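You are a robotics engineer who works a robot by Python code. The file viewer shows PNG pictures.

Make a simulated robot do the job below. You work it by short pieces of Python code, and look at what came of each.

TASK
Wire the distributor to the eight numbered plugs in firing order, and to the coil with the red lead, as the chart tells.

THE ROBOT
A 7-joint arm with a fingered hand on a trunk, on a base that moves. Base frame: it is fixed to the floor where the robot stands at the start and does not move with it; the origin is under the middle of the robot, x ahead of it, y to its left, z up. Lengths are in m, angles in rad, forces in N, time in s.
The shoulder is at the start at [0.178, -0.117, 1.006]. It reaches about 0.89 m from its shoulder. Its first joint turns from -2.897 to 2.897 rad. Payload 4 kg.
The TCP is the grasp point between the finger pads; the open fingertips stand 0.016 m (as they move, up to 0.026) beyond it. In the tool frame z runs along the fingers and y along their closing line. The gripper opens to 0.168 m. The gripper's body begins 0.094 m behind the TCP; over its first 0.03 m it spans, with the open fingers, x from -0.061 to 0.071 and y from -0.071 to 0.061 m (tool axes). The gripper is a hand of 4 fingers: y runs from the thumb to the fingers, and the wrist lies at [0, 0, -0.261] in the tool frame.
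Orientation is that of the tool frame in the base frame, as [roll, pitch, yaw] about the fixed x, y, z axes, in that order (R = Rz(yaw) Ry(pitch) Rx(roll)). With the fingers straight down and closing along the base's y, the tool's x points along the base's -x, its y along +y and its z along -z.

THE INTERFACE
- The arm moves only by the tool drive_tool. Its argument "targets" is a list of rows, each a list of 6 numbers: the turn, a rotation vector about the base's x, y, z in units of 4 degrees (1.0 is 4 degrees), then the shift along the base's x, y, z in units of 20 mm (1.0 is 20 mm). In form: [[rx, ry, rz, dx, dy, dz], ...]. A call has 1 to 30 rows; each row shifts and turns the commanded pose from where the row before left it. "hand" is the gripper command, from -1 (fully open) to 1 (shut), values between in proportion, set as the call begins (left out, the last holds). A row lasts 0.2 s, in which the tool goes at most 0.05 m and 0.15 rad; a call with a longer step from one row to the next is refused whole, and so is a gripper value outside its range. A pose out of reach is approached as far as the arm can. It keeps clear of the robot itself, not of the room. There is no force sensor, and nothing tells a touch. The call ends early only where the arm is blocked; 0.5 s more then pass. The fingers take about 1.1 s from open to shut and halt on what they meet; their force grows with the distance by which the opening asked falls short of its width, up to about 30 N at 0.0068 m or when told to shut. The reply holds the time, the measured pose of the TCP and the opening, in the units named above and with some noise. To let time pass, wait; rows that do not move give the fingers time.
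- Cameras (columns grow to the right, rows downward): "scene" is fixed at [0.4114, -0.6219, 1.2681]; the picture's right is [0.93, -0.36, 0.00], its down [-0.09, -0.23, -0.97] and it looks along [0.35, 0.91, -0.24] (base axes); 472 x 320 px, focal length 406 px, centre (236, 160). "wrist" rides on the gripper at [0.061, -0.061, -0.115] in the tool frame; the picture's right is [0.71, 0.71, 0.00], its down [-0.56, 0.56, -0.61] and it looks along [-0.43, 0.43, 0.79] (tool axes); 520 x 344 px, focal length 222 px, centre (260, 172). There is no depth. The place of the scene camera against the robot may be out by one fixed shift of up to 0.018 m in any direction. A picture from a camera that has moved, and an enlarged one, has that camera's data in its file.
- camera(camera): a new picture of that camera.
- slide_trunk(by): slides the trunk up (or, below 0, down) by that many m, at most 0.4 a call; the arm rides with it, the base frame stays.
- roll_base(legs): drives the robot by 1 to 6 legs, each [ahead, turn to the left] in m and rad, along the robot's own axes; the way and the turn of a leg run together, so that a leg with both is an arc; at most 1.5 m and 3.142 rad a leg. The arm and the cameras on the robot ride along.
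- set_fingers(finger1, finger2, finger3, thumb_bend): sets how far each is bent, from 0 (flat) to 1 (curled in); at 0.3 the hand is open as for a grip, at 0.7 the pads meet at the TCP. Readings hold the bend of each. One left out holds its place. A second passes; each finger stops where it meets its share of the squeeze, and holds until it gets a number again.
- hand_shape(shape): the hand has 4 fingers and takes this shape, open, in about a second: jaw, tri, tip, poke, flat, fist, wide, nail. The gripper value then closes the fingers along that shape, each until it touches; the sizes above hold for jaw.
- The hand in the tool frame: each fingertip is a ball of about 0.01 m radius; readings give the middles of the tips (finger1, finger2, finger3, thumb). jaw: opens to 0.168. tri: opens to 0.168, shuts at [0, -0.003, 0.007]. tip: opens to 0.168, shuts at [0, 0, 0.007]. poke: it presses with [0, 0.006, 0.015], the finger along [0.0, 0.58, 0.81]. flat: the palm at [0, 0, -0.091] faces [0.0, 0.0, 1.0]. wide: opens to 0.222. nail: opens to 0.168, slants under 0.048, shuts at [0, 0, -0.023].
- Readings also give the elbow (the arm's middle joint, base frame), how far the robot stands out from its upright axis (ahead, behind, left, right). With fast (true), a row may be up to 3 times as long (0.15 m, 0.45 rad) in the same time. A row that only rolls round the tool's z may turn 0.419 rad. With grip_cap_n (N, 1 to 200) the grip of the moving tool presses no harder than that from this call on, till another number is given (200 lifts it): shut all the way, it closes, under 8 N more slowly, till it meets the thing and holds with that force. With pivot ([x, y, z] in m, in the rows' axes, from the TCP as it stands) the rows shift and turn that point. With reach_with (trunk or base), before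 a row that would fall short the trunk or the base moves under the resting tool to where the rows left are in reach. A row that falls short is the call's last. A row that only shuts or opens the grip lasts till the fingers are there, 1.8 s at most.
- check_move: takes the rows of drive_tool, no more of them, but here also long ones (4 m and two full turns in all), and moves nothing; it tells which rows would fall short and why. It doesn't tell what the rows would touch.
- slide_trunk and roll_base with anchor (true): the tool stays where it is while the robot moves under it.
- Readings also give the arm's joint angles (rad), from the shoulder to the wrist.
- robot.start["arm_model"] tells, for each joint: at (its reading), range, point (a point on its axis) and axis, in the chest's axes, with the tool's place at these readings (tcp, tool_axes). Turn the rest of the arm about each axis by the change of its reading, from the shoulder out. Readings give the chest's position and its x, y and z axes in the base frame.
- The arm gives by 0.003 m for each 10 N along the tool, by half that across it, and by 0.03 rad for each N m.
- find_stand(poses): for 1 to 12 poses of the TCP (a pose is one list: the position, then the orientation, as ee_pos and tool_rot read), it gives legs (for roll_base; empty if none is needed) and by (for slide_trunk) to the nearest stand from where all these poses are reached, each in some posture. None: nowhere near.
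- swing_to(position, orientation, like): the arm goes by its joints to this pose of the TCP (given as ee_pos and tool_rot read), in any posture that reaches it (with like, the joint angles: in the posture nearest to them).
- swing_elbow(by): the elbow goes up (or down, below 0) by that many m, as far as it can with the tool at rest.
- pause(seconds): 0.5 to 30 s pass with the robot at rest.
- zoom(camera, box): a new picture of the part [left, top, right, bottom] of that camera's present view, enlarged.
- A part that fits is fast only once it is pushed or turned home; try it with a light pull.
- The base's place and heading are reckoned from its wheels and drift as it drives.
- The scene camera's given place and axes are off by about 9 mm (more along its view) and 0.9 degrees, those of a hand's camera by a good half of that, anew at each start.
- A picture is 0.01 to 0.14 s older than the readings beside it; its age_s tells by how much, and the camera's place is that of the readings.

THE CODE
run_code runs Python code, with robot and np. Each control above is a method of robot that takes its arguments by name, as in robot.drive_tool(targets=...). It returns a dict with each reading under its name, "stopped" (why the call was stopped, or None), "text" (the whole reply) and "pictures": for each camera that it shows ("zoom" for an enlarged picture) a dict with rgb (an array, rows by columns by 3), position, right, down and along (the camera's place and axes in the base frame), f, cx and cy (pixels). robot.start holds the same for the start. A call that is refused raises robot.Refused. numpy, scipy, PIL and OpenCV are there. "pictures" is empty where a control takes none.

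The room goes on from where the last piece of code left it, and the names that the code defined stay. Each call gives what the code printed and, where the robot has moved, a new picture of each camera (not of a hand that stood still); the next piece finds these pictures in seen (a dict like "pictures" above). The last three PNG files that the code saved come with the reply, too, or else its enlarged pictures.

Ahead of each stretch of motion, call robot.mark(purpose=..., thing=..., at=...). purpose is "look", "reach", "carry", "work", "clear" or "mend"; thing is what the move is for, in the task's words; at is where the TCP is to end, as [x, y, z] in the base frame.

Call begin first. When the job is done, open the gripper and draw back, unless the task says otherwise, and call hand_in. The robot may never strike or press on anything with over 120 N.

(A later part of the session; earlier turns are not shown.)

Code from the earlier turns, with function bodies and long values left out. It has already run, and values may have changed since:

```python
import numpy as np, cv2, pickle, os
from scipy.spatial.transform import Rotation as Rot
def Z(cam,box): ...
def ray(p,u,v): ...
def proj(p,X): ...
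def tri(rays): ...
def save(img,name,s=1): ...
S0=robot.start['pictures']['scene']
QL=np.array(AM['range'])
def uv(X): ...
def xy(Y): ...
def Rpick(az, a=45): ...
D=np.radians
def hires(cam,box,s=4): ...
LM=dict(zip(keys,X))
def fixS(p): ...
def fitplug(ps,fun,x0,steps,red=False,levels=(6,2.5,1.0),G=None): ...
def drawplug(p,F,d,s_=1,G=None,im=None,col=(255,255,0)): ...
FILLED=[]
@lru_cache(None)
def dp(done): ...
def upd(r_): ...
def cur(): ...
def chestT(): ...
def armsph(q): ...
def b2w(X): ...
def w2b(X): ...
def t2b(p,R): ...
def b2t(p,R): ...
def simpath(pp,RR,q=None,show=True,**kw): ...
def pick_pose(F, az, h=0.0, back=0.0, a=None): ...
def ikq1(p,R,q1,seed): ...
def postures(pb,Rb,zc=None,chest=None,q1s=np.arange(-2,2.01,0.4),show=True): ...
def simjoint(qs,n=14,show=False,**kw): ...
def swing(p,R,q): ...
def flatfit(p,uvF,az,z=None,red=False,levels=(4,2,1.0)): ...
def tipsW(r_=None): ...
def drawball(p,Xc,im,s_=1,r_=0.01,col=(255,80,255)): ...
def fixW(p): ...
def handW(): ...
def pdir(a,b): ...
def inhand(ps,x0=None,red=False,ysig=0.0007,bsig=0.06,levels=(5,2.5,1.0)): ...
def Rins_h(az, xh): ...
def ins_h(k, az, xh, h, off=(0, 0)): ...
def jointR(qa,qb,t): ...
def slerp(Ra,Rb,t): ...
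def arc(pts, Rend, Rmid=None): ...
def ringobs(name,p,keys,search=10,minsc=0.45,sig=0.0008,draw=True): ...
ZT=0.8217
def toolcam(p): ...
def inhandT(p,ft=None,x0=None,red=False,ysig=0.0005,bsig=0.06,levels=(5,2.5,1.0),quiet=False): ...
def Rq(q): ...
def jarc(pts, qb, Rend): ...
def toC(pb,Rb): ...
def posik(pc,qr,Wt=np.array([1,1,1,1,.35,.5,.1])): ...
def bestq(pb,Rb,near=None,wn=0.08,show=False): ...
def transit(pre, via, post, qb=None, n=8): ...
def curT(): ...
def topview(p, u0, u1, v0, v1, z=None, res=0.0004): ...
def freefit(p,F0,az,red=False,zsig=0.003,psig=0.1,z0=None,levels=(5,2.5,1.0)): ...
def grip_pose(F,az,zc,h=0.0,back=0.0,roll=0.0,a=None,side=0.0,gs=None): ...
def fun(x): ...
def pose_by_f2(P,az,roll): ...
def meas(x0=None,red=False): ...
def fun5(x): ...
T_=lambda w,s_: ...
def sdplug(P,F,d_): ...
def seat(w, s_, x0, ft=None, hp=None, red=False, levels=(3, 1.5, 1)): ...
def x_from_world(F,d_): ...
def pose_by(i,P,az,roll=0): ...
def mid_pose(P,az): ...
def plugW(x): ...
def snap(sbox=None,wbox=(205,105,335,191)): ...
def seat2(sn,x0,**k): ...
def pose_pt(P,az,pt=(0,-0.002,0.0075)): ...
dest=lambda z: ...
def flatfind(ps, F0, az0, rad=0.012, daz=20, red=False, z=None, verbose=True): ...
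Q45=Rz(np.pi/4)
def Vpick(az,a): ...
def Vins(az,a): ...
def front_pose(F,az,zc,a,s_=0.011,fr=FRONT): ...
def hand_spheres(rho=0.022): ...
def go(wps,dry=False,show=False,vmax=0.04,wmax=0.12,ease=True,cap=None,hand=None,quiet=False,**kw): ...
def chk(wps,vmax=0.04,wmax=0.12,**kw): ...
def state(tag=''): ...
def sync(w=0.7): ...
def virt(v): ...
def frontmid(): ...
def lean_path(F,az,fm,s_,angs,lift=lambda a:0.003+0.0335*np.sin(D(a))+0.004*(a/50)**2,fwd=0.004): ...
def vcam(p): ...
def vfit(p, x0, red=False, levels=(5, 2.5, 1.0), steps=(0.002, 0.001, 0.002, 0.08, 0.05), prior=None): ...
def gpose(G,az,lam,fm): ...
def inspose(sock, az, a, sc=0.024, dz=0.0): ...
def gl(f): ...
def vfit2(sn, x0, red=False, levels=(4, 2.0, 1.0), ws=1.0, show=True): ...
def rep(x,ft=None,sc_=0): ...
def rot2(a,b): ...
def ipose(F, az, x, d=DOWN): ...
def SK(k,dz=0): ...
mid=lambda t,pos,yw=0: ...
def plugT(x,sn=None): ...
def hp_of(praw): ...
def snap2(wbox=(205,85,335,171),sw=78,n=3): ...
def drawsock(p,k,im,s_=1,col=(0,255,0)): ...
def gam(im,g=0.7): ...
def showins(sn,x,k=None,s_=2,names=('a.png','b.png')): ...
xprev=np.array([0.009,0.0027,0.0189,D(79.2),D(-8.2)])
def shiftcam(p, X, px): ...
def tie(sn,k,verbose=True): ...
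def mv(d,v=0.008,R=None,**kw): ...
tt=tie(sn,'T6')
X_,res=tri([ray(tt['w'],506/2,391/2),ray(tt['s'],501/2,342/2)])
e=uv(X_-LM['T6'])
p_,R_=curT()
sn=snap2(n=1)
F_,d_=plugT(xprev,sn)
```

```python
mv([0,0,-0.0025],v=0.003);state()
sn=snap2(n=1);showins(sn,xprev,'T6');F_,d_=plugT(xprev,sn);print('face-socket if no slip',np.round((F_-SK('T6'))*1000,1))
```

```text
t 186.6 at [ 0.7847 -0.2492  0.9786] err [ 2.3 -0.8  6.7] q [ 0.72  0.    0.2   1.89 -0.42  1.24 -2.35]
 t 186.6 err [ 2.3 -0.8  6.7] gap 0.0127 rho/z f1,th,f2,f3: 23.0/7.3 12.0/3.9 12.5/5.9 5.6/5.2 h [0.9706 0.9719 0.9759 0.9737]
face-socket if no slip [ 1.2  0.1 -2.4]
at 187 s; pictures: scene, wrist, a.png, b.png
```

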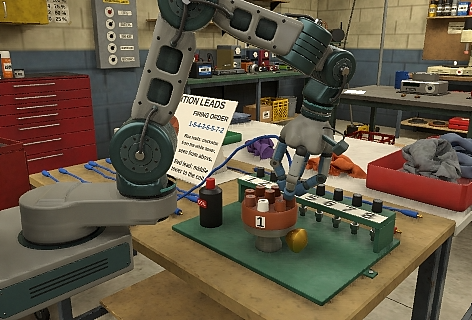

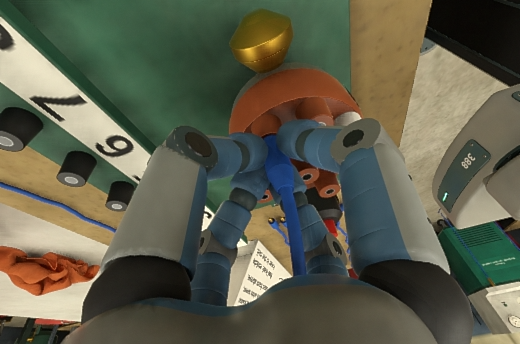

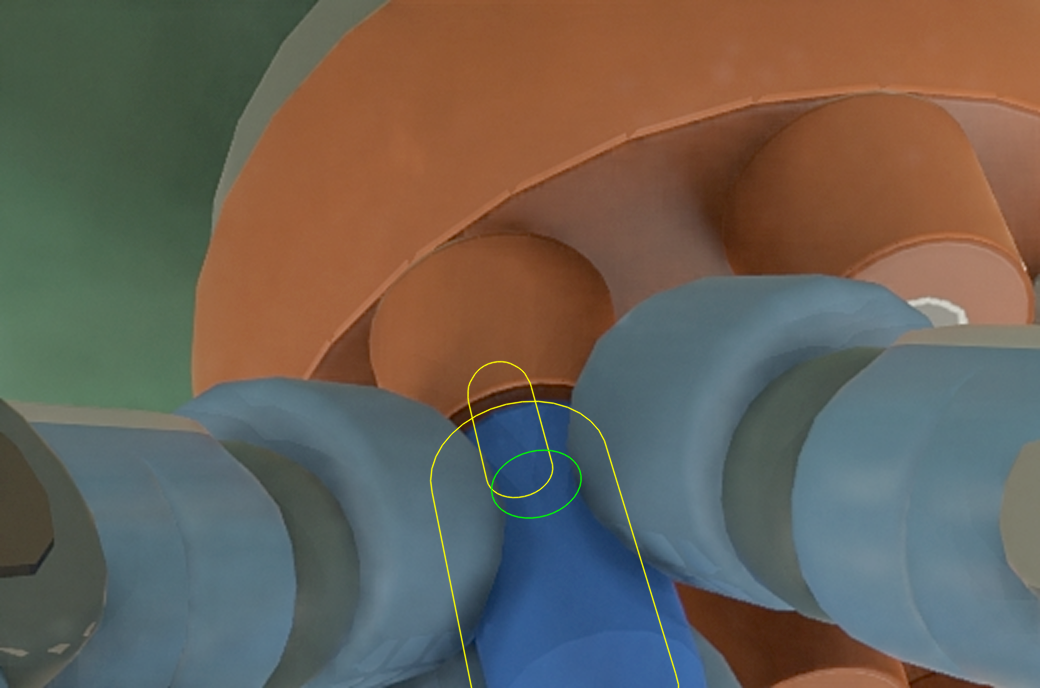

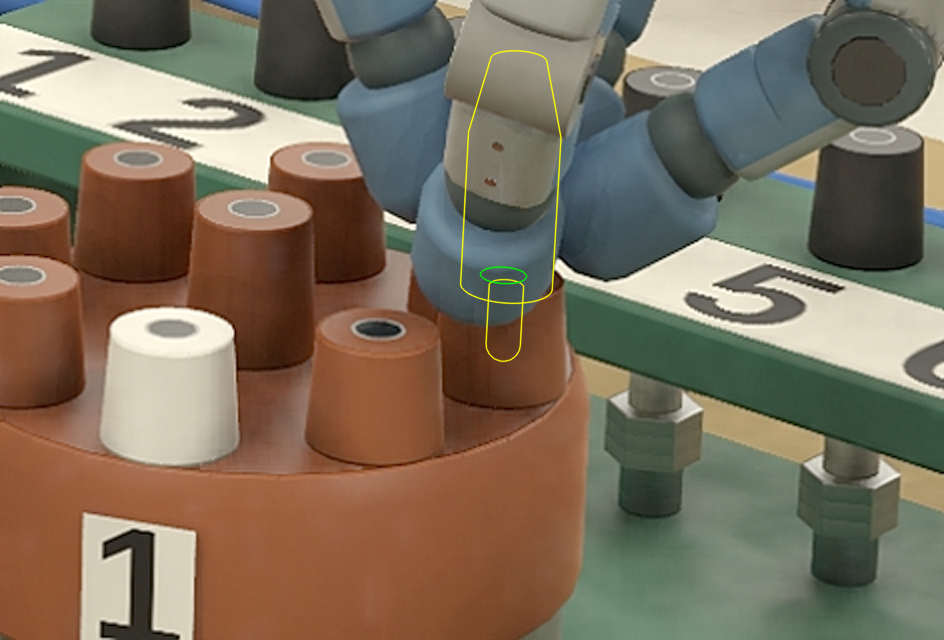

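```python
mv([0,0,-0.002],v=0.003);state()
sn=snap2(n=1);showins(sn,xprev,'T6');F_,d_=plugT(xprev,sn);print('face-socket if no slip',np.round((F_-SK('T6'))*1000,1))
```

```text
t 187.0 at [ 0.7846 -0.249   0.9783] err [ 2.2 -0.7  8.4] q [ 0.72  0.    0.19  1.89 -0.42  1.24 -2.36]
 t 187.0 err [ 2.2 -0.7  8.4] gap 0.0127 rho/z f1,th,f2,f3: 23.0/7.3 12.0/3.9 12.5/5.9 5.6/5.2 h [0.9703 0.9716 0.9756 0.9734]
face-socket if no slip [ 1.2  0.3 -2.7]
at 187 s; pictures: scene, wrist, a.png, b.png
```

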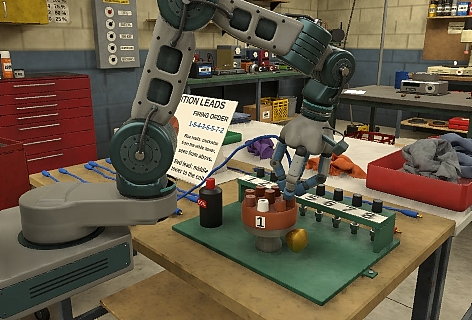

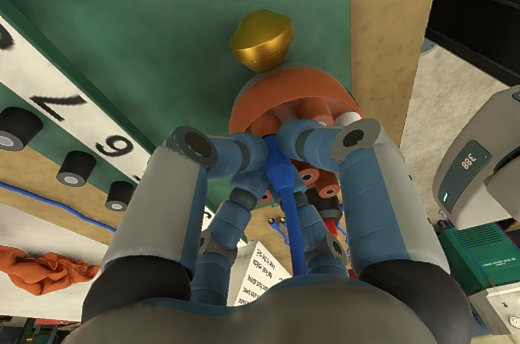

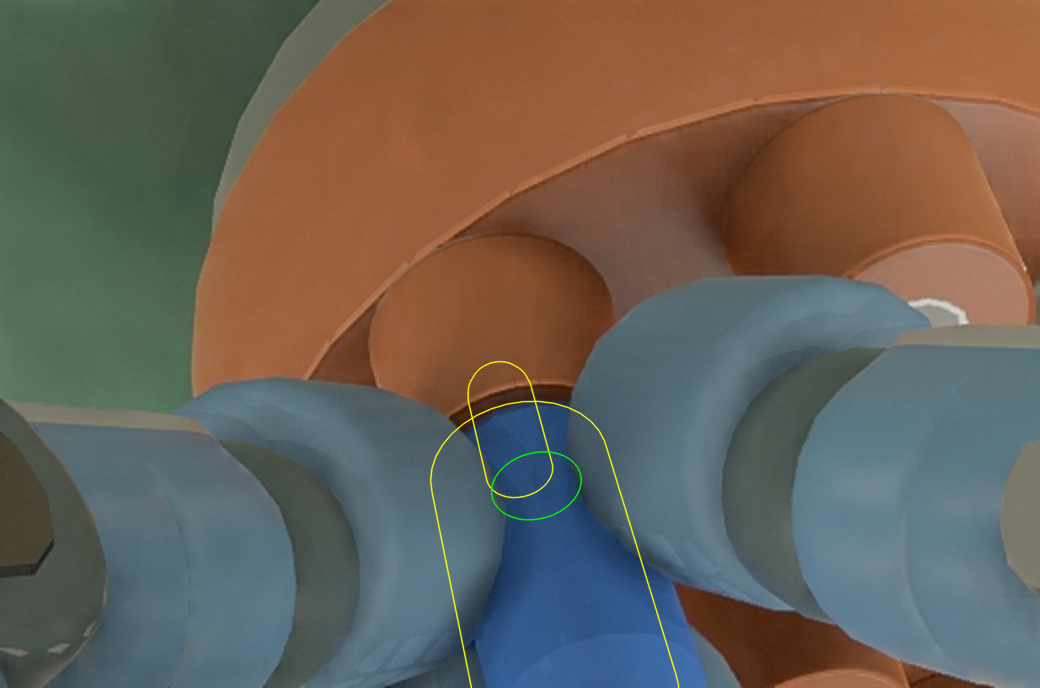

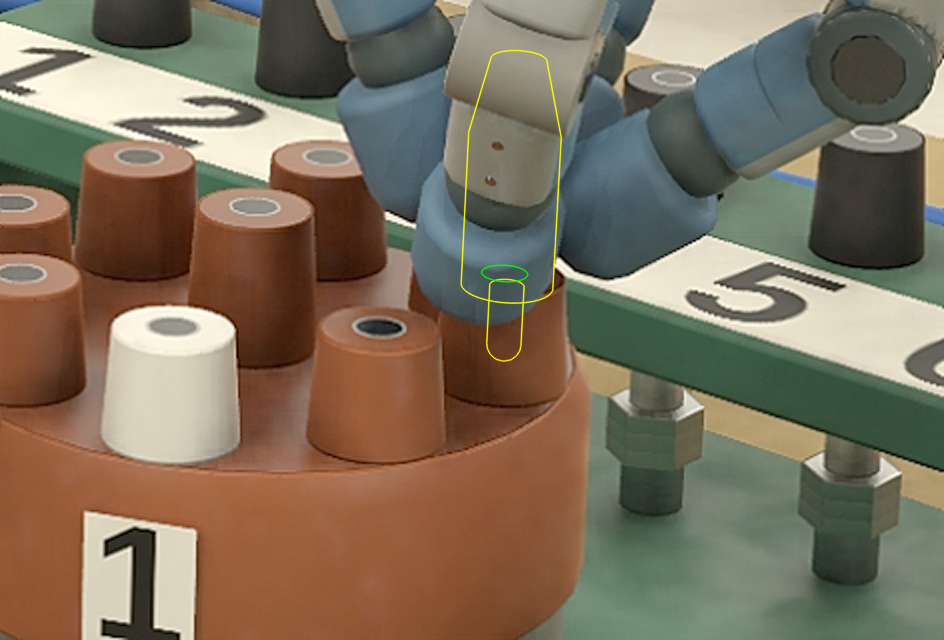

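```python
robot.mark(purpose='work',thing='light pull on the blue lead plug',at=[float(v) for v in cur()[0]])
mv([0,0,0.0105],v=0.006);state()
sn=snap2(n=1);showins(sn,xprev,'T6');F_,d_=plugT(xprev,sn);print('face-socket if no slip',np.round((F_-SK('T6'))*1000,1))
```

```text
t 187.9 at [ 0.7845 -0.2494  0.9779] err [ 2.1 -1.1 -2.5] q [ 0.72  0.01  0.19  1.89 -0.43  1.25 -2.34]
 t 187.9 err [ 2.1 -1.1 -2.5] gap 0.0125 rho/z f1,th,f2,f3: 23.0/7.3 12.0/3.9 12.5/5.9 5.6/5.2 h [0.9699 0.9712 0.9752 0.973 ]
face-socket if no slip [ 1.2 -0.2 -1.1]
at 188 s; pictures: scene, wrist, a.png, b.png
```

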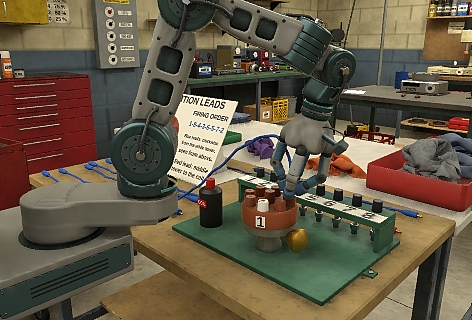

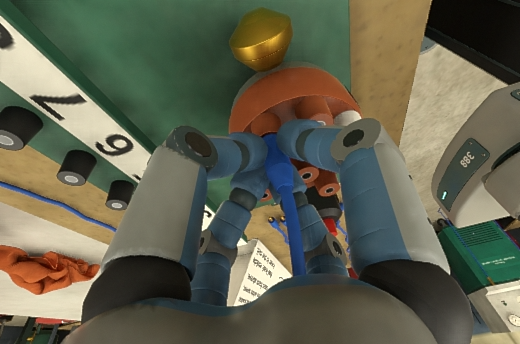

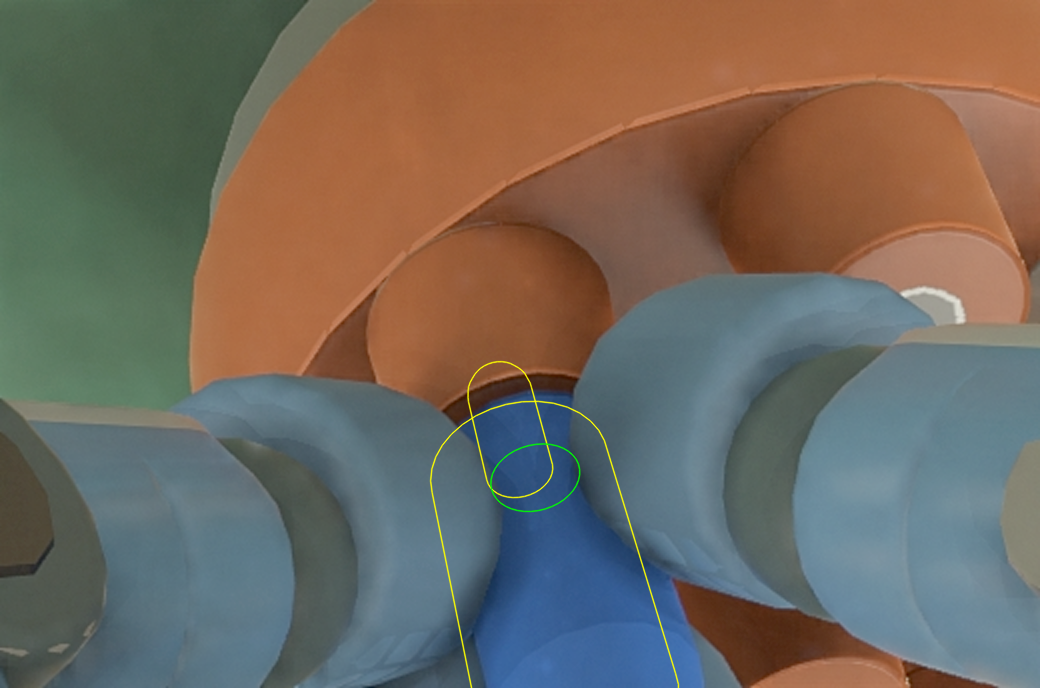

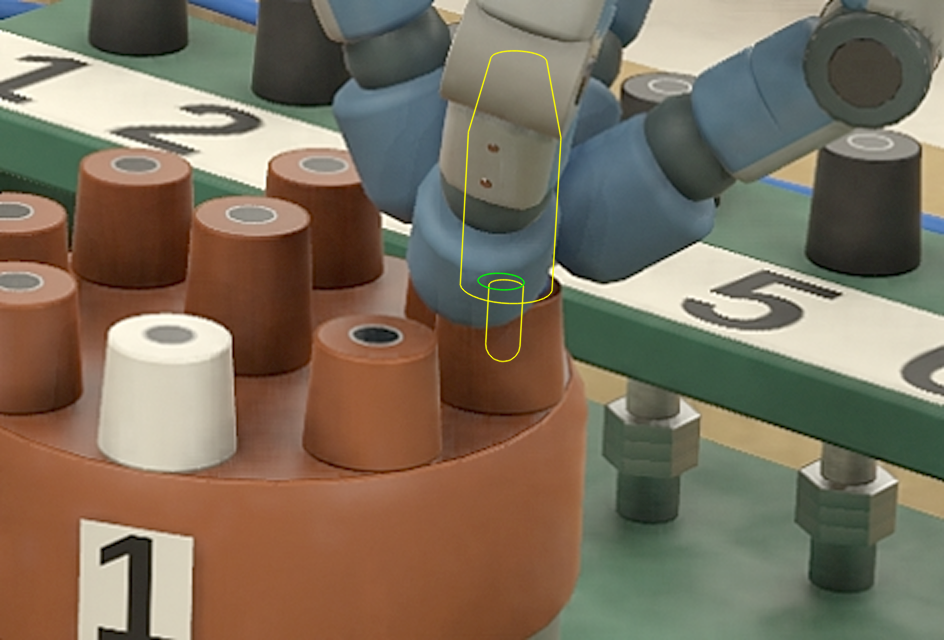

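```python
p_,R_=curT()
robot.mark(purpose='clear',thing='blue lead plug in its tower',at=[float(v) for v in t2b(p_+[0,-0.03,0.14],R_)[0]])
upd(robot.drive_tool(targets=[[0,0,0,0,0,0]],hand=0.52,grip_cap_n=14));state()
FILLED.append('T6')
go([t2b(p_+[0,-0.002,0.04],R_)+(0.02,),t2b(p_+[-0.005,-0.02,0.14],R_)+(0.035,)]);state()
save(hires('scene',[20,60,400,280],3)['rgb'],'a.png',1)
u,v=proj(fixS(S0),LM['T6']);save(Z('scene',[u-39,v-36,u+39,v+17])['rgb'],'b.png',2)
```

```text
t 189.1 err [ 0.5 -0.7  0.6] gap 0.0402 rho/z f1,th,f2,f3: 30.2/6.8 29.8/7.2 29.8/6.5 30.0/7.3 h [0.9731 0.9668 0.982  0.9753]
STOPPED None [-0.001   0.0139 -0.0682] [-0.0056  0.0019 -0.0021] t: 190.8
ee_pos: [0.8184, 0.0842, 1.0522]
tool_rot: [2.896, 0.041, -2.275]
finger_gap: 0.04
shape: jaw
bend: [0.61, 0.6, 0.61, 0.61]
fingertips: [[0.0288, -0.0003, 0.006], [-0.0001, 0.0298, 0.0065], [-0.03, 0.0005, 0.0073], [-0.0003, -0.0298, 0.0072]]
joint angles: [0.803, 0.028, 0.333, 1.475, -1.449, 1.457, -1.41]
elbow: [0.6215, 0.0563, 1.3219]
out of reach, approached as far as the arm can: row 4 (row 4: joint 5 at its end (1 is at the shoulder); short by 0.011 m and 0.0 rad)
joints allow a turn about the tool's z of: [4.538, -1.571]
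trunk travel left (down, up): [-0.57, 0.02]
robot x, y, heading: [0.3047, 0.1398, 0.425]
stands out: [0.521, 0.258, 0.267, 0.422]
chest position: [0.3062, 0.1372, 1.0858]
chest axes: [[0.9106, 0.4133, 0.0], [-0.4133, 0.9106, -0.0001], [0.0, 0.0001, 1.0]]
 t 190.8 err None gap 0.04 rho/z f1,th,f2,f3: 28.8/6.0 29.8/7.2 29.8/6.5 30.0/7.3 h [1.0451 1.038  1.0531 1.0465]
at 191 s; pictures: scene, wrist, a.png, b.png
```

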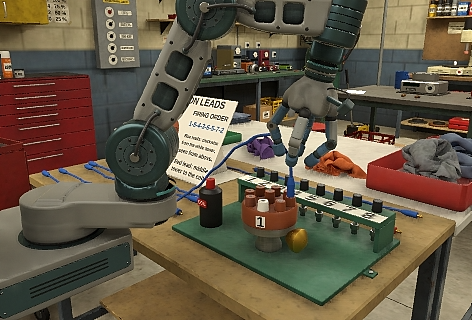

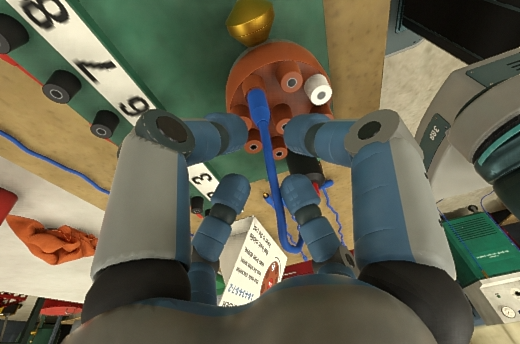

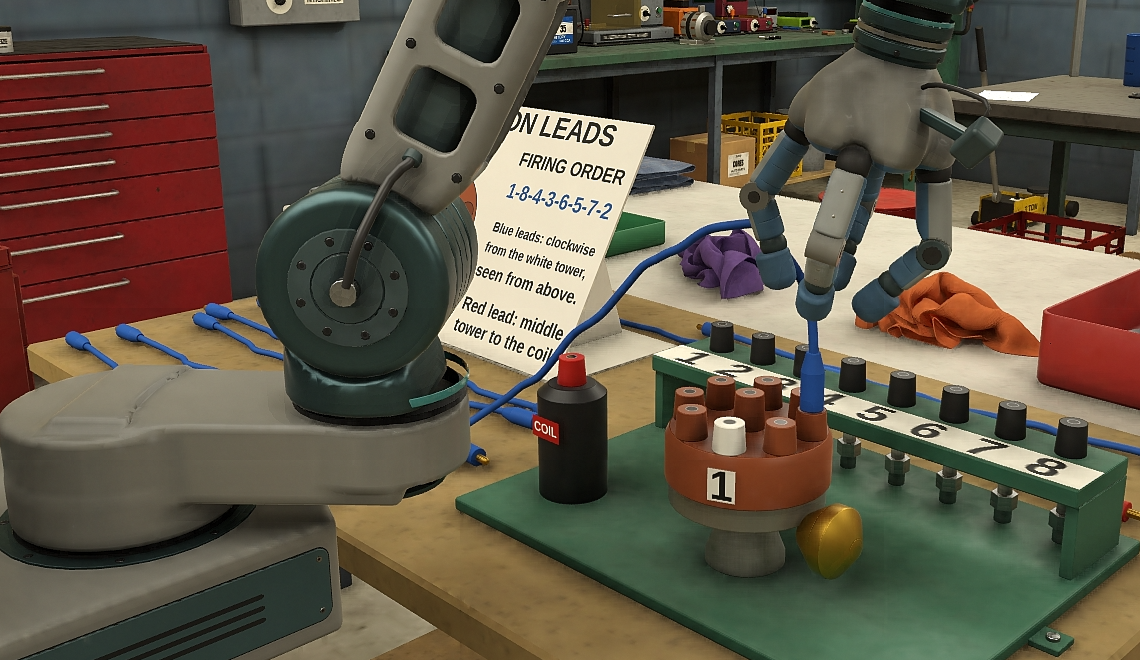

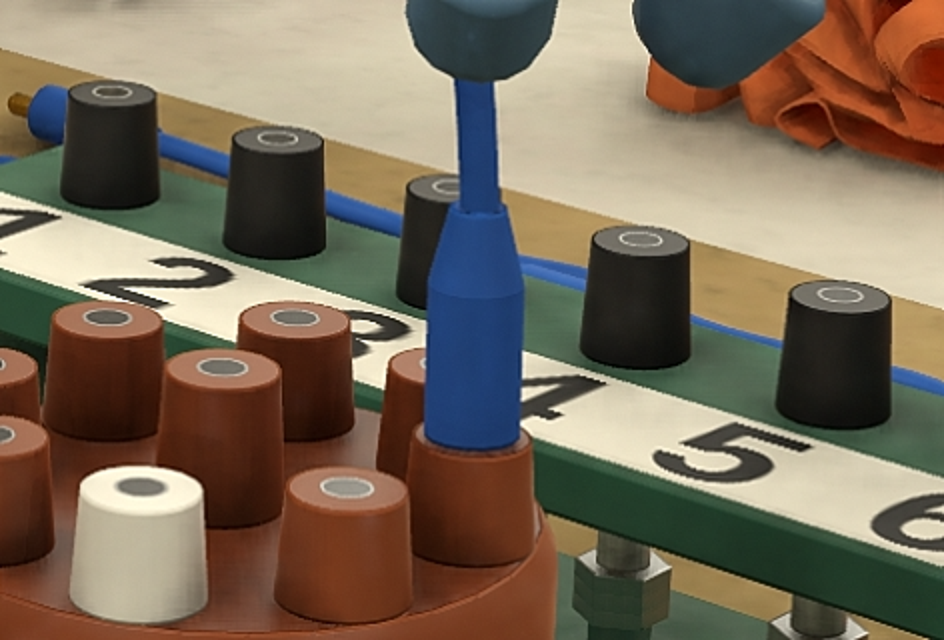

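```python
print(QL)
FM0=np.array([0.017,0,0.007])
p_,R_=curT();print(p_)
look=gpose([0.72,0.22,0.96],D(95),15,FM0)
qb=bestq(*t2b(*look),show=True);print(qb)
wb=transit([],[[0.785,-0.265,1.10],[0.78,-0.2,1.14],[0.75,0.0,1.09]],[look],qb=qb,n=12)
go(wb,dry=True,show=True);chk(wb)
for w_ in wb: 
    a_,b_=b2t(*w_[:2]);print(np.round(a_,3),np.round(b_[:,2],2))
```

```text
[[-2.8623  2.8623]
 [-2.3562  2.3562]
 [-1.4661  2.0595]
 [ 0.0349  2.5656]
 [-1.4661  1.4661]
 [-2.0071  2.0071]
 [-3.002   3.002 ]]
[ 0.7821 -0.2553  1.0522]
[-2.    2.15  0.42  1.63 -0.57  1.08  1.06] margin 0.20
[-1.8   1.98  0.31  1.8  -0.52  1.05  0.97] margin 0.37
[-1.6   1.81  0.19  1.96 -0.49  1.01  0.91] margin 0.55
[-1.4   1.62  0.08  2.1  -0.47  0.99  0.87] margin 0.46
[-1.2   1.41 -0.04  2.24 -0.45  0.97  0.87] margin 0.33
[-1.    1.17 -0.15  2.36 -0.45  0.96  0.9 ] margin 0.21
[-0.8   0.9  -0.26  2.45 -0.45  0.94  0.97] margin 0.11
[-0.6   0.58 -0.34  2.52 -0.44  0.93  1.09] margin 0.05
[-0.4   0.21 -0.37  2.54 -0.42  0.89  1.24] margin 0.02
[-0.2  -0.17 -0.36  2.53 -0.39  0.85  1.39] margin 0.04
[-0.   -0.54 -0.29  2.48 -0.34  0.81  1.51] margin 0.09
[ 0.2  -0.87 -0.2   2.39 -0.31  0.78  1.61] margin 0.18
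[ 0.4  -1.14 -0.09  2.28 -0.29  0.76  1.67] margin 0.29
[ 0.6  -1.38  0.03  2.15 -0.28  0.77  1.7 ] margin 0.42
[ 0.8  -1.59  0.15  2.01 -0.28  0.79  1.72] margin 0.56
[ 1.   -1.78  0.26  1.86 -0.3   0.83  1.72] margin 0.58
[ 1.2  -1.95  0.37  1.7  -0.33  0.88  1.72] margin 0.41
[ 1.4  -2.1   0.48  1.53 -0.36  0.94  1.73] margin 0.25
[ 1.6  -2.25  0.59  1.36 -0.42  1.01  1.73] margin 0.10
[-1.4     1.6191  0.0775  2.1043 -0.4661  0.9876  0.8747]
0 [ 0.8   0.03  0.33  1.47 -1.45  1.46 -1.41] 0.0 (0.0186, 'plugT6', 'f1')
4 [ 0.79  0.08  0.13  1.5  -1.36  1.44 -1.15] 0.0002 (0.0655, 'plugT6', 'f1')
8 [ 0.59  0.13 -0.23  1.75 -1.05  1.46 -0.86] 0.0 (0.107, 'plugT6', 'th')
12 [ 0.41  0.11 -0.39  1.94 -0.89  1.49 -0.36] 0.0002 (0.1499, 'plugT6', 'f3')
16 [ 0.25  0.08 -0.47  2.11 -0.89  1.44  0.3 ] 0.0 (0.1252, 'coil', 'f3')
20 [ 0.02  0.12 -0.55  2.32 -0.74  1.28  0.78] 0.0 (0.1074, 'coil', 'f3')
24 [-0.34  0.18 -0.42  2.53 -0.46  0.95  1.19] 0.0 (0.133, 'table', 'f3')
25 [-0.39  0.19 -0.37  2.55 -0.42  0.89  1.25] 0.0 (0.1201, 'table', 'f2')
n 25 ikerr 0.0007 worst (0.0186, 'plugT6', 'f1', 0) q [-0.39  0.19 -0.37  2.55 -0.42  0.89  1.25]
n 25 ikerr 0.0007 worst (0.0186, 'plugT6', 'f1', 0) q [-0.39  0.19 -0.37  2.55 -0.42  0.89  1.25]
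every row is in reach
[ 0.785 -0.265  1.099] [ 0.07  0.12 -0.99]
[ 0.783 -0.232  1.132] [ 0.13  0.03 -0.99]
[ 0.778 -0.183  1.139] [ 0.14 -0.   -0.99]
[ 0.772 -0.138  1.133] [ 0.12 -0.   -0.99]
[ 0.764 -0.09   1.121] [ 0.08  0.02 -1.  ]
[ 0.757 -0.044  1.106] [ 0.06  0.06 -1.  ]
[0.75  0.001 1.09 ] [ 0.04  0.11 -0.99]
[0.744 0.044 1.072] [ 0.04  0.15 -0.99]
[0.738 0.085 1.049] [ 0.03  0.2  -0.98]
[0.732 0.125 1.023] [ 0.02  0.23 -0.97]
[0.727 0.164 0.994] [-0.    0.26 -0.97]
[0.722 0.202 0.962] [-0.02  0.26 -0.97]
at 191 s; pictures: scene, wrist
```

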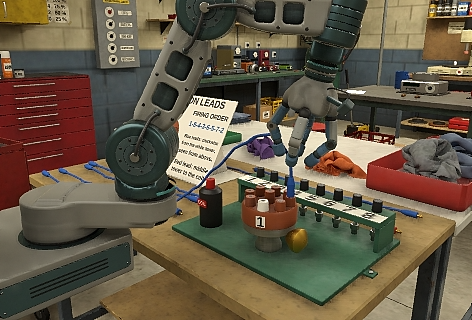

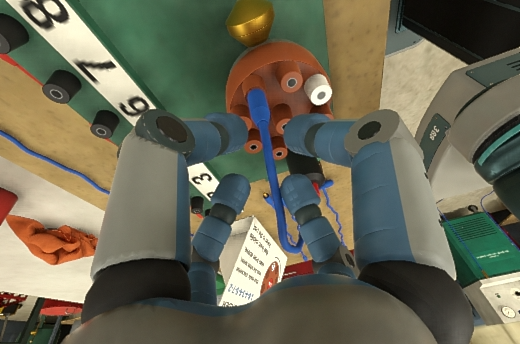

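```python
qb=np.array([0.8,-1.59,0.15,2.01,-0.28,0.79,1.72])
wb=transit([],[[0.785,-0.265,1.10],[0.78,-0.2,1.14],[0.75,0.0,1.09]],[look],qb=qb,n=12)
go(wb,dry=True)
if chk(wb):
    robot.mark(purpose='reach',thing='free end of the blue lead',at=[float(v) for v in wb[-1][0]])
    go(wb);state()
    pw=fixW(hires('wrist',[0,0,520,344],3));save(pw['rgb'],'a.png',1)
    im,tp=topview(pw,0.56,0.94,0.0,0.5,res=0.0005);save(im,'b.png',1)
```

```text
n 25 ikerr 0.0007 worst (0.0186, 'plugT6', 'f1', 0) q [-0.28 -0.02 -0.37  2.54 -0.4   0.87  1.33]
n 25 ikerr 0.0007 worst (0.0186, 'plugT6', 'f1', 0) q [-0.28 -0.02 -0.37  2.54 -0.4   0.87  1.33]
every row is in reach
t 196.2 at [0.7215 0.2034 0.9623] err [-0.1  1.6 -0.1] q [-0.09 -0.38 -0.32  2.5  -0.36  0.83  1.46]
 t 196.2 err [-0.1  1.6 -0.1] gap 0.04 rho/z f1,th,f2,f3: 28.8/6.0 29.8/7.2 29.8/6.5 30.0/7.3 h [0.9617 0.9607 0.9506 0.9498]
at 196 s; pictures: scene, wrist, a.png, b.png
```

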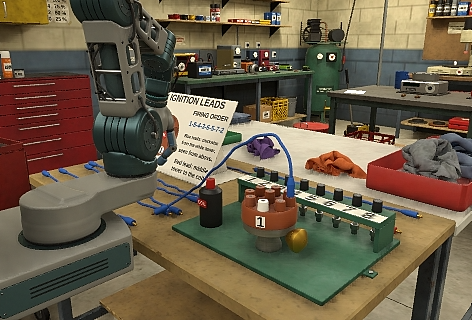

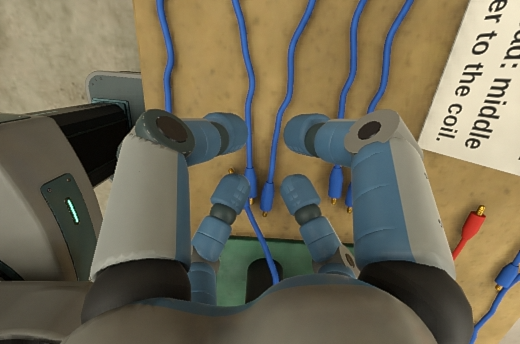

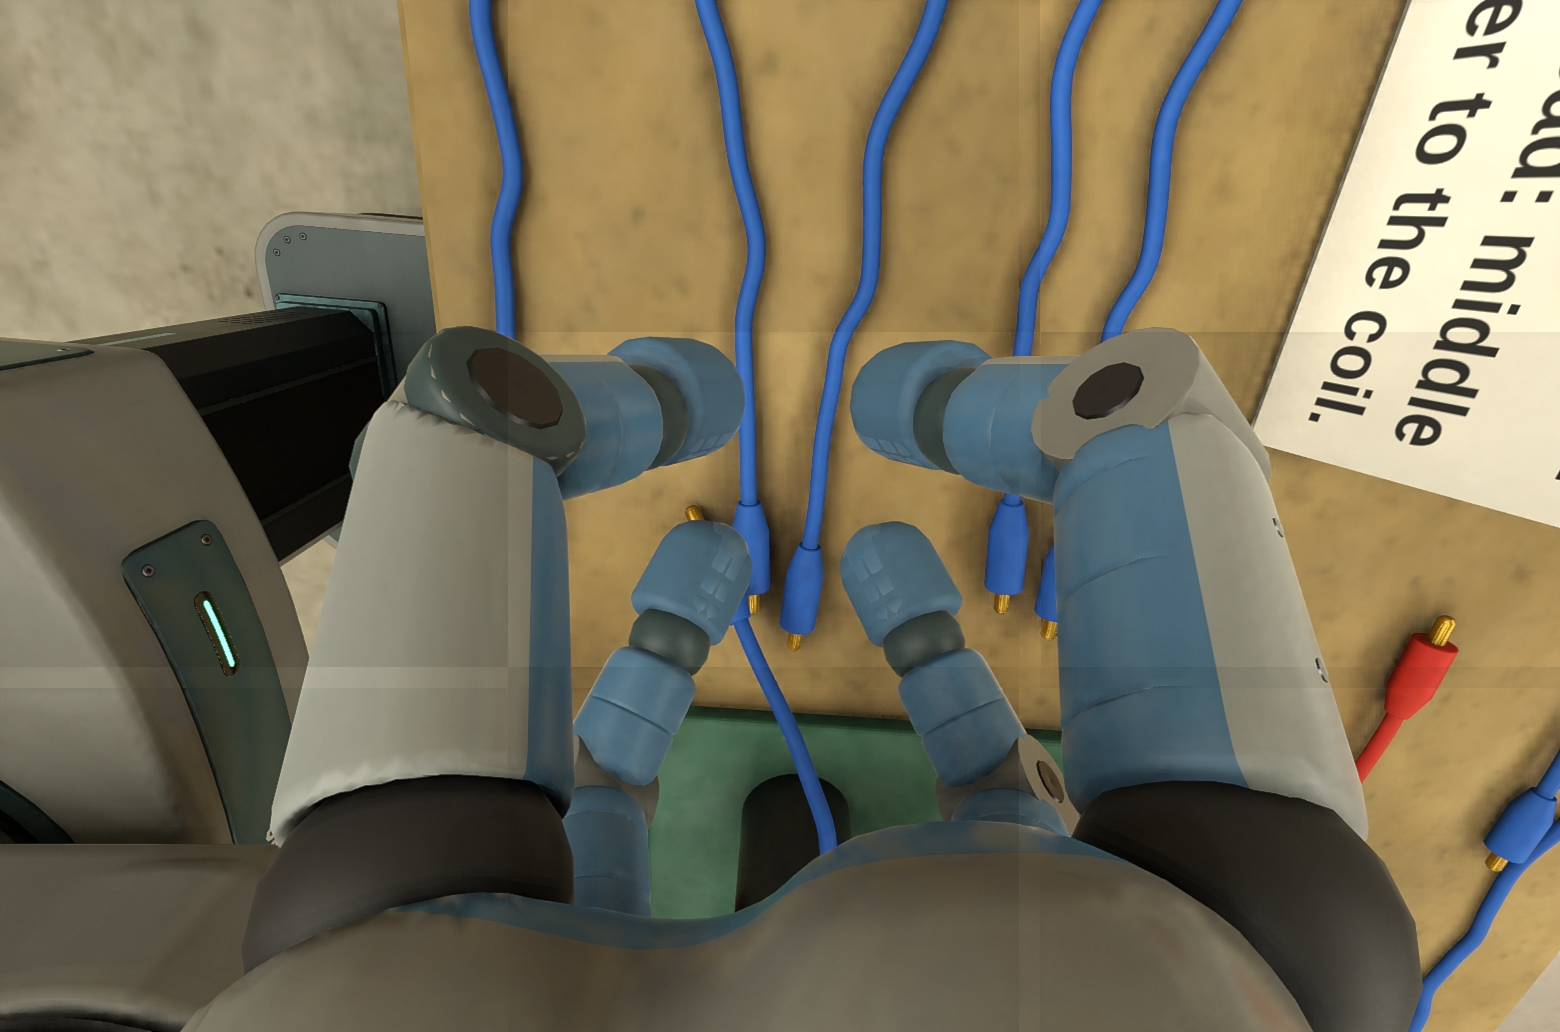

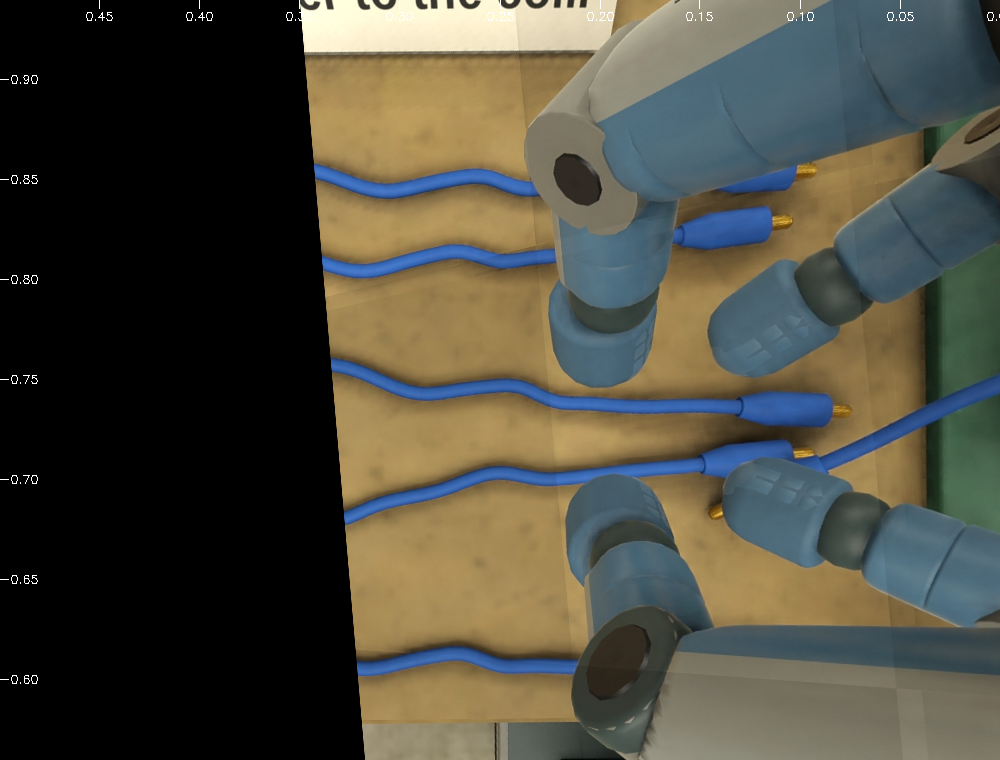

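```python
ps=fixS(Z('scene',[130,183,208,236]));pw=fixW(Z('wrist',[190,150,320,236]))
save(ps['rgb'],'a.png',2);save(pw['rgb'],'b.png',2)
```

```text
at 196 s; pictures: a.png, b.png
```

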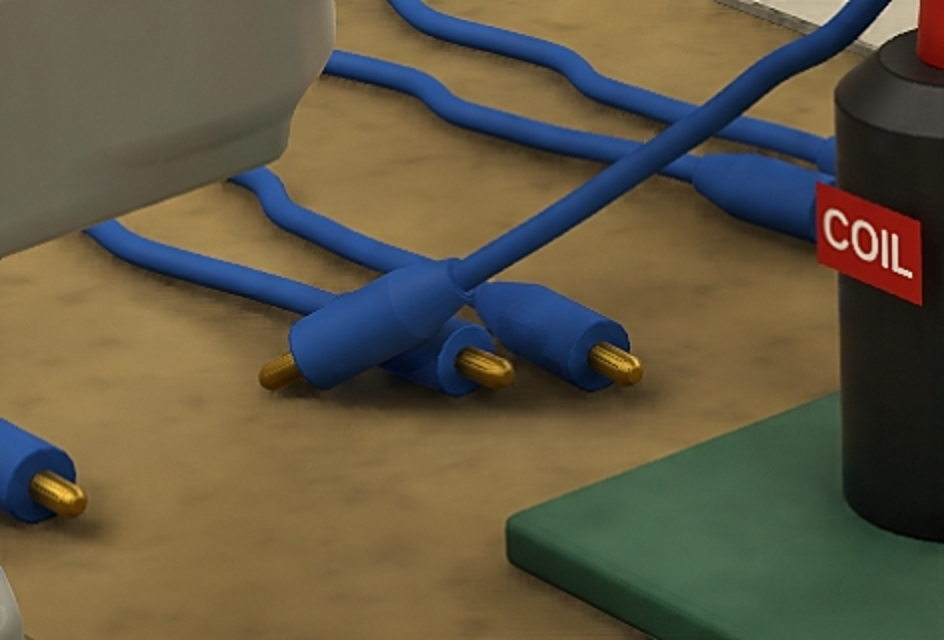

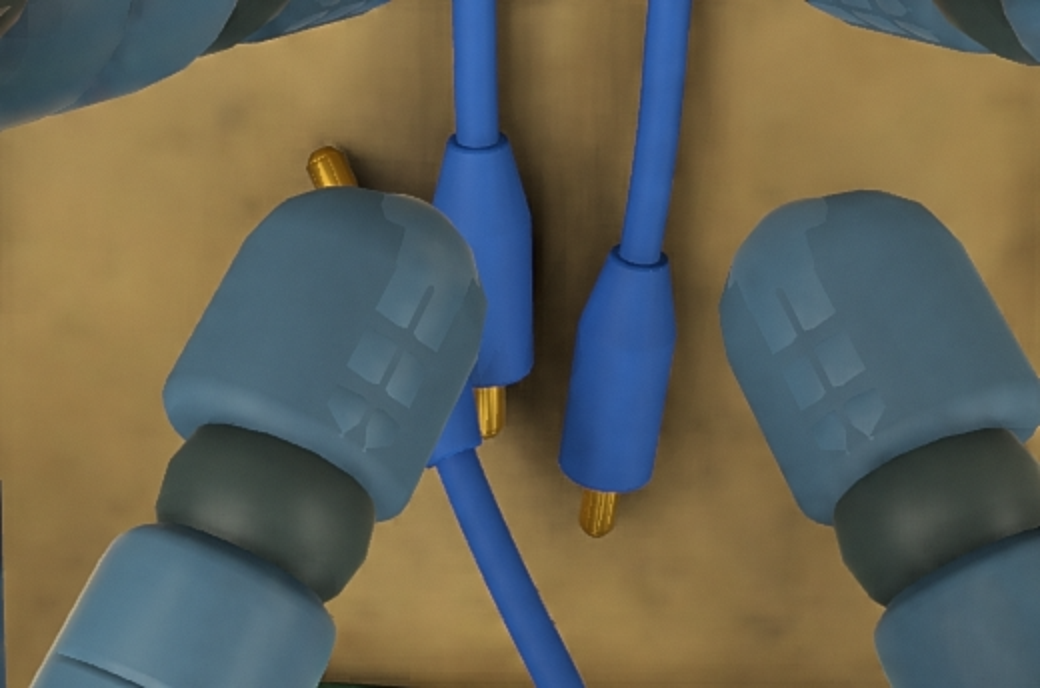

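```python
def dirT(az,e): return np.array([np.cos(az)*np.cos(e),np.sin(az)*np.cos(e),np.sin(e)])
def fit3(ps,F0,az,e,red=False,levels=(3,1.5,1.0),touch=True):
    # free plug in the table frame; touch: its lowest point lies on the table
    def fun(x):
        d_=dirT(x[3],x[4]);low=min(x[2]+0.011*d_[2]-0.003,x[2]-0.008*np.cos(x[4]),x[2]-0.028*d_[2]-0.008*np.cos(x[4]))
        return xy(x[:3]),xy(d_),None,(0.01*((low-touch_z[0])/0.001)**2 if touch else 0)
    x,sc_=fitplug(ps,fun,np.r_[F0,az,e],(.0015,.0015,.0015,.05,.05),red=red,levels=levels)
    print('F',np.round(x[:3],4),'az %.1f e %.1f score %.2f'%(np.degrees(x[3]),np.degrees(x[4]),sc_));o=fun(x)
    return x[:3],x[3],x[4],np.hstack([drawplug(p,o[0],o[1])[:320] for p in ps])
touch_z=[ZT]
A_,r1=tri([ray(ps,276/2,377/2),ray(pw,327/2,166/2)]);B_,r2=tri([ray(ps,462/2,280/2),ray(pw,455/2,450/2)])
A_,B_=uv(A_),uv(B_);d_=(A_-B_);print(A_,B_,np.linalg.norm(d_),r1,r2);d_/=np.linalg.norm(d_)
Ff,azf,ef,im=fit3([pw,ps],A_-0.011*d_,np.arctan2(d_[1],d_[0]),np.arcsin(d_[2]));save(im,'a.png',1.5)
F3,az3,im,_=flatfind([pw,ps],[0.713,0.107],D(-85),rad=0.006)
F4,az4,im,_=flatfind([pw,ps],[0.738,0.092],D(-96),rad=0.008)
```

```text
[0.6844 0.1405 0.8236] [0.71   0.1037 0.8502] 0.05215496232583426 [np.float64(0.0015787213400027594), np.float64(0.001578721340002958)] [np.float64(0.0016772017585038486), np.float64(0.001677201758504188)]
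F [0.6899 0.1307 0.8306] az 123.1 e -31.7 score 0.19
plug at 0.7129 0.1094 az -83.2 score 0.25
plug at 0.7363 0.0865 az -91.9 score 0.29
at 196 s; pictures: a.png
```

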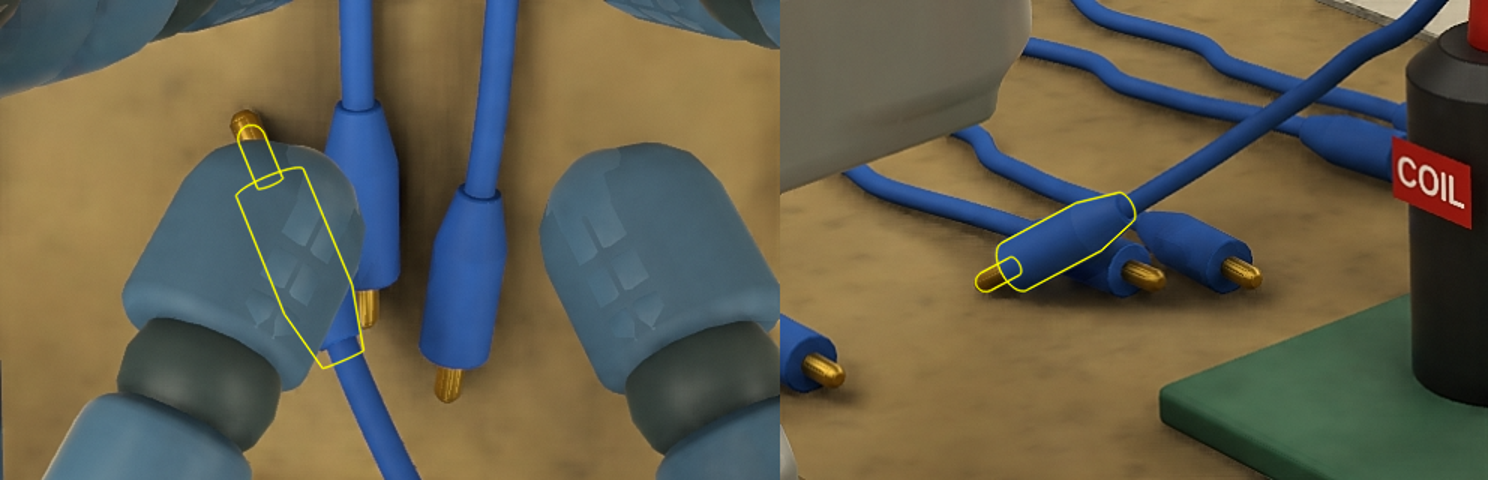

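```python
def cage_pose(F,az,e,sc,a,roll=0,off=(0,0)):
    # cage centre on the plug's axis sc behind the face; plug at angle a in the leaned frame; hand rolled about the plug
    d_=dirT(az,e);Rv=Rot.from_rotvec(d_*D(roll)).as_matrix()@Rpick(az,a+np.degrees(e))
    up=Rv@np.array([np.sin(D(a)),0,-np.cos(D(a))]);c_=np.array(F)-sc*d_+off[0]*Rv[:,1]+off[1]*up
    return c_-Rv@[0,0,0.007],Rv@Q45
def sd_plug(P,F,d_):
    g=P-F;s=-g@d_;n=np.linalg.norm(g+np.outer(s,d_),axis=1)
    S_=np.r_[np.linspace(-0.011,0,3),np.linspace(0.004,0.028,7),0.035,0.042,np.linspace(0.05,0.12,12)];R_=np.r_[[0.003]*3,[0.008]*7,0.0064,0.0048,[0.0035]*12]
    return (np.sqrt((s[:,None]-S_)**2+n[:,None]**2)-R_).min(1)
def graspclear(p,R,others,rhos=(0.026,0.019)):
    out=[]
    for rho in rhos:
        C_,r_,tag=hand_spheres(rho);P=C_@R.T+p;e_=P[:,2]-r_-ZT;best=(e_.min(),'table',tag[e_.argmin()])
        for nm,(F,d_) in others.items():
            e_=sd_plug(P,F,d_)-r_
            if e_.min()<best[0]: best=(e_.min(),nm,tag[e_.argmin()])
        out.append(best)
    return min(out)
Ff=np.array([0.6893,0.1318,0.8306]);azf=D(123);ef=D(-31)
oth={'L3':(F3,dirT(az3,0)),'L4':(F4,dirT(az4,0))}
for sc in (0.022,0.025,0.028):
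    for a in (45,55,65):
        print(sc,a,[(rl,)+(lambda g:(round(g[0]*1000,1),g[1],str(g[2])))(graspclear(*cage_pose(Ff,azf,ef,sc,a,rl),oth)) for rl in (-45,-35,-25,-15,0)])
```

```text
0.022 45 [(-45, np.float64(-6.2), 'L3', 'f3'), (-35, np.float64(-2.4), 'L3', 'f3'), (-25, np.float64(-1.8), 'L3', 'f2'), (-15, np.float64(-4.0), 'L3', 'f2'), (0, np.float64(-7.2), 'L3', 'f2')]
0.022 55 [(-45, np.float64(-6.9), 'L3', 'f3'), (-35, np.float64(-3.8), 'table', 'f3'), (-25, np.float64(-3.7), 'L3', 'f2'), (-15, np.float64(-5.8), 'L3', 'f2'), (0, np.float64(-9.3), 'L3', 'f2')]
0.022 65 [(-45, np.float64(-8.8), 'L3', 'f3'), (-35, np.float64(-7.0), 'table', 'f3'), (-25, np.float64(-5.4), 'L3', 'f2'), (-15, np.float64(-8.0), 'L4', 'f2'), (0, np.float64(-12.0), 'L4', 'f2')]
0.025 45 [(-45, np.float64(-5.6), 'L3', 'f3'), (-35, np.float64(-2.1), 'L3', 'f3'), (-25, np.float64(-0.0), 'L3', 'f2'), (-15, np.float64(-2.1), 'L3', 'f2'), (0, np.float64(-4.8), 'L3', 'f2')]
0.025 55 [(-45, np.float64(-7.4), 'L3', 'f3'), (-35, np.float64(-3.5), 'L3', 'f3'), (-25, np.float64(-1.8), 'L3', 'f2'), (-15, np.float64(-4.0), 'L3', 'f2'), (0, np.float64(-8.3), 'L4', 'f2')]
0.025 65 [(-45, np.float64(-7.7), 'L3', 'f3'), (-35, np.float64(-5.5), 'table', 'f3'), (-25, np.float64(-3.9), 'table', 'f3'), (-15, np.float64(-7.0), 'L4', 'f2'), (0, np.float64(-11.8), 'L4', 'f2')]
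0.028 45 [(-45, np.float64(-4.3), 'L3', 'f3'), (-35, np.float64(-1.9), 'L3', 'f3'), (-25, np.float64(0.9), 'L3', 'f3'), (-15, np.float64(-0.2), 'L4', 'f2'), (0, np.float64(-3.4), 'L4', 'f2')]
0.028 55 [(-45, np.float64(-6.4), 'L3', 'f3'), (-35, np.float64(-3.5), 'L3', 'f3'), (-25, np.float64(-0.6), 'L3', 'f3'), (-15, np.float64(-2.6), 'L4', 'f2'), (0, np.float64(-7.0), 'L4', 'f2')]
0.028 65 [(-45, np.float64(-8.0), 'L3', 'f3'), (-35, np.float64(-4.5), 'L3', 'f3'), (-25, np.float64(-2.3), 'table', 'f3'), (-15, np.float64(-5.7), 'L4', 'f2'), (0, np.float64(-10.8), 'L4', 'f2')]
at 196 s; pictures: none, as the robot has not moved
```

```python
def back(pose,d): return pose[0]-d*pose[1][:,2],pose[1]
gp=cage_pose(Ff,azf,ef,0.027,47,-23);print(gp[0],gp[1][:,2],graspclear(*gp,oth))
wb=[t2b(*back(gp,0.085))+(0.035,),t2b(*back(gp,0.04))+(0.02,)]
go(wb+[t2b(*gp)],dry=True,show=True)
if chk(wb+[t2b(*gp)]):
    robot.mark(purpose='reach',thing='free end of the blue lead',at=[float(v) for v in t2b(*gp)[0]])
    go(wb,hand=0.6);state()
    def looks(F,wz=130,sw=78):
        pw=fixW(robot.camera(camera='wrist')['pictures']['wrist']);u,v=proj(pw,xy(F));wh=wz*344/520;l,t=np.clip(u-wz/2,0,520-wz),np.clip(v-wh/2,0,344-wh)
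        pw=fixW(Z('wrist',[l,t,l+wz,t+wh]));u,v=proj(fixS(S0),xy(F));sh=sw*320/472;l,t=np.clip(u-sw/2,0,472-sw),np.clip(v-sh/2,0,320-sh)
        return pw,fixS(Z('scene',[l,t,l+sw,t+sh]))
    pw,ps=looks(Ff-0.015*dirT(azf,ef))
    Fa,aza,ea,im=fit3([pw,ps],Ff,azf,ef);save(im,'a.png',1.5)
```

```text
[0.7015 0.1096 0.8509] [ 0.0582  0.3997 -0.9148] (np.float64(0.0005012454480950029), 'L3', np.str_('f2'))
0 [-0.09 -0.38 -0.33  2.5  -0.36  0.83  1.46] 0.0 (0.1201, 'table', 'f2')
4 [ 0.63 -1.1  -0.31  2.55 -0.36  0.68  1.04] 0.0 (0.0684, 'coilb', 'f3')
8 [ 0.95 -1.32 -0.11  2.56 -0.4   0.44  0.55] 0.0001 (0.0249, 'coilb', 'f3')
11 [ 0.9  -1.4   0.19  2.55 -0.33  0.13  0.55] 0.0 (0.0043, 'table', 'f3')
n 11 ikerr 0.0003 worst (0.0043, 'table', 'f3', 11) q [ 0.9  -1.4   0.19  2.55 -0.33  0.13  0.55]
n 11 ikerr 0.0003 worst (0.0043, 'table', 'f3', 11) q [ 0.9  -1.4   0.19  2.55 -0.33  0.13  0.55]
every row is in reach
t 198.7 at [0.6979 0.0946 0.8879] err [-1.3  0.9  0.4] q [ 0.98 -1.43  0.05  2.53 -0.35  0.3   0.56]
 t 198.7 err [-1.3  0.9  0.4] gap 0.0329 rho/z f1,th,f2,f3: 25.8/5.7 26.4/6.7 27.0/6.4 26.8/6.9 h [0.8929 0.8796 0.8841 0.871 ]
F [0.6871 0.1324 0.83  ] az 124.8 e -30.6 score 0.20
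at 199 s; pictures: scene, wrist, a.png
```

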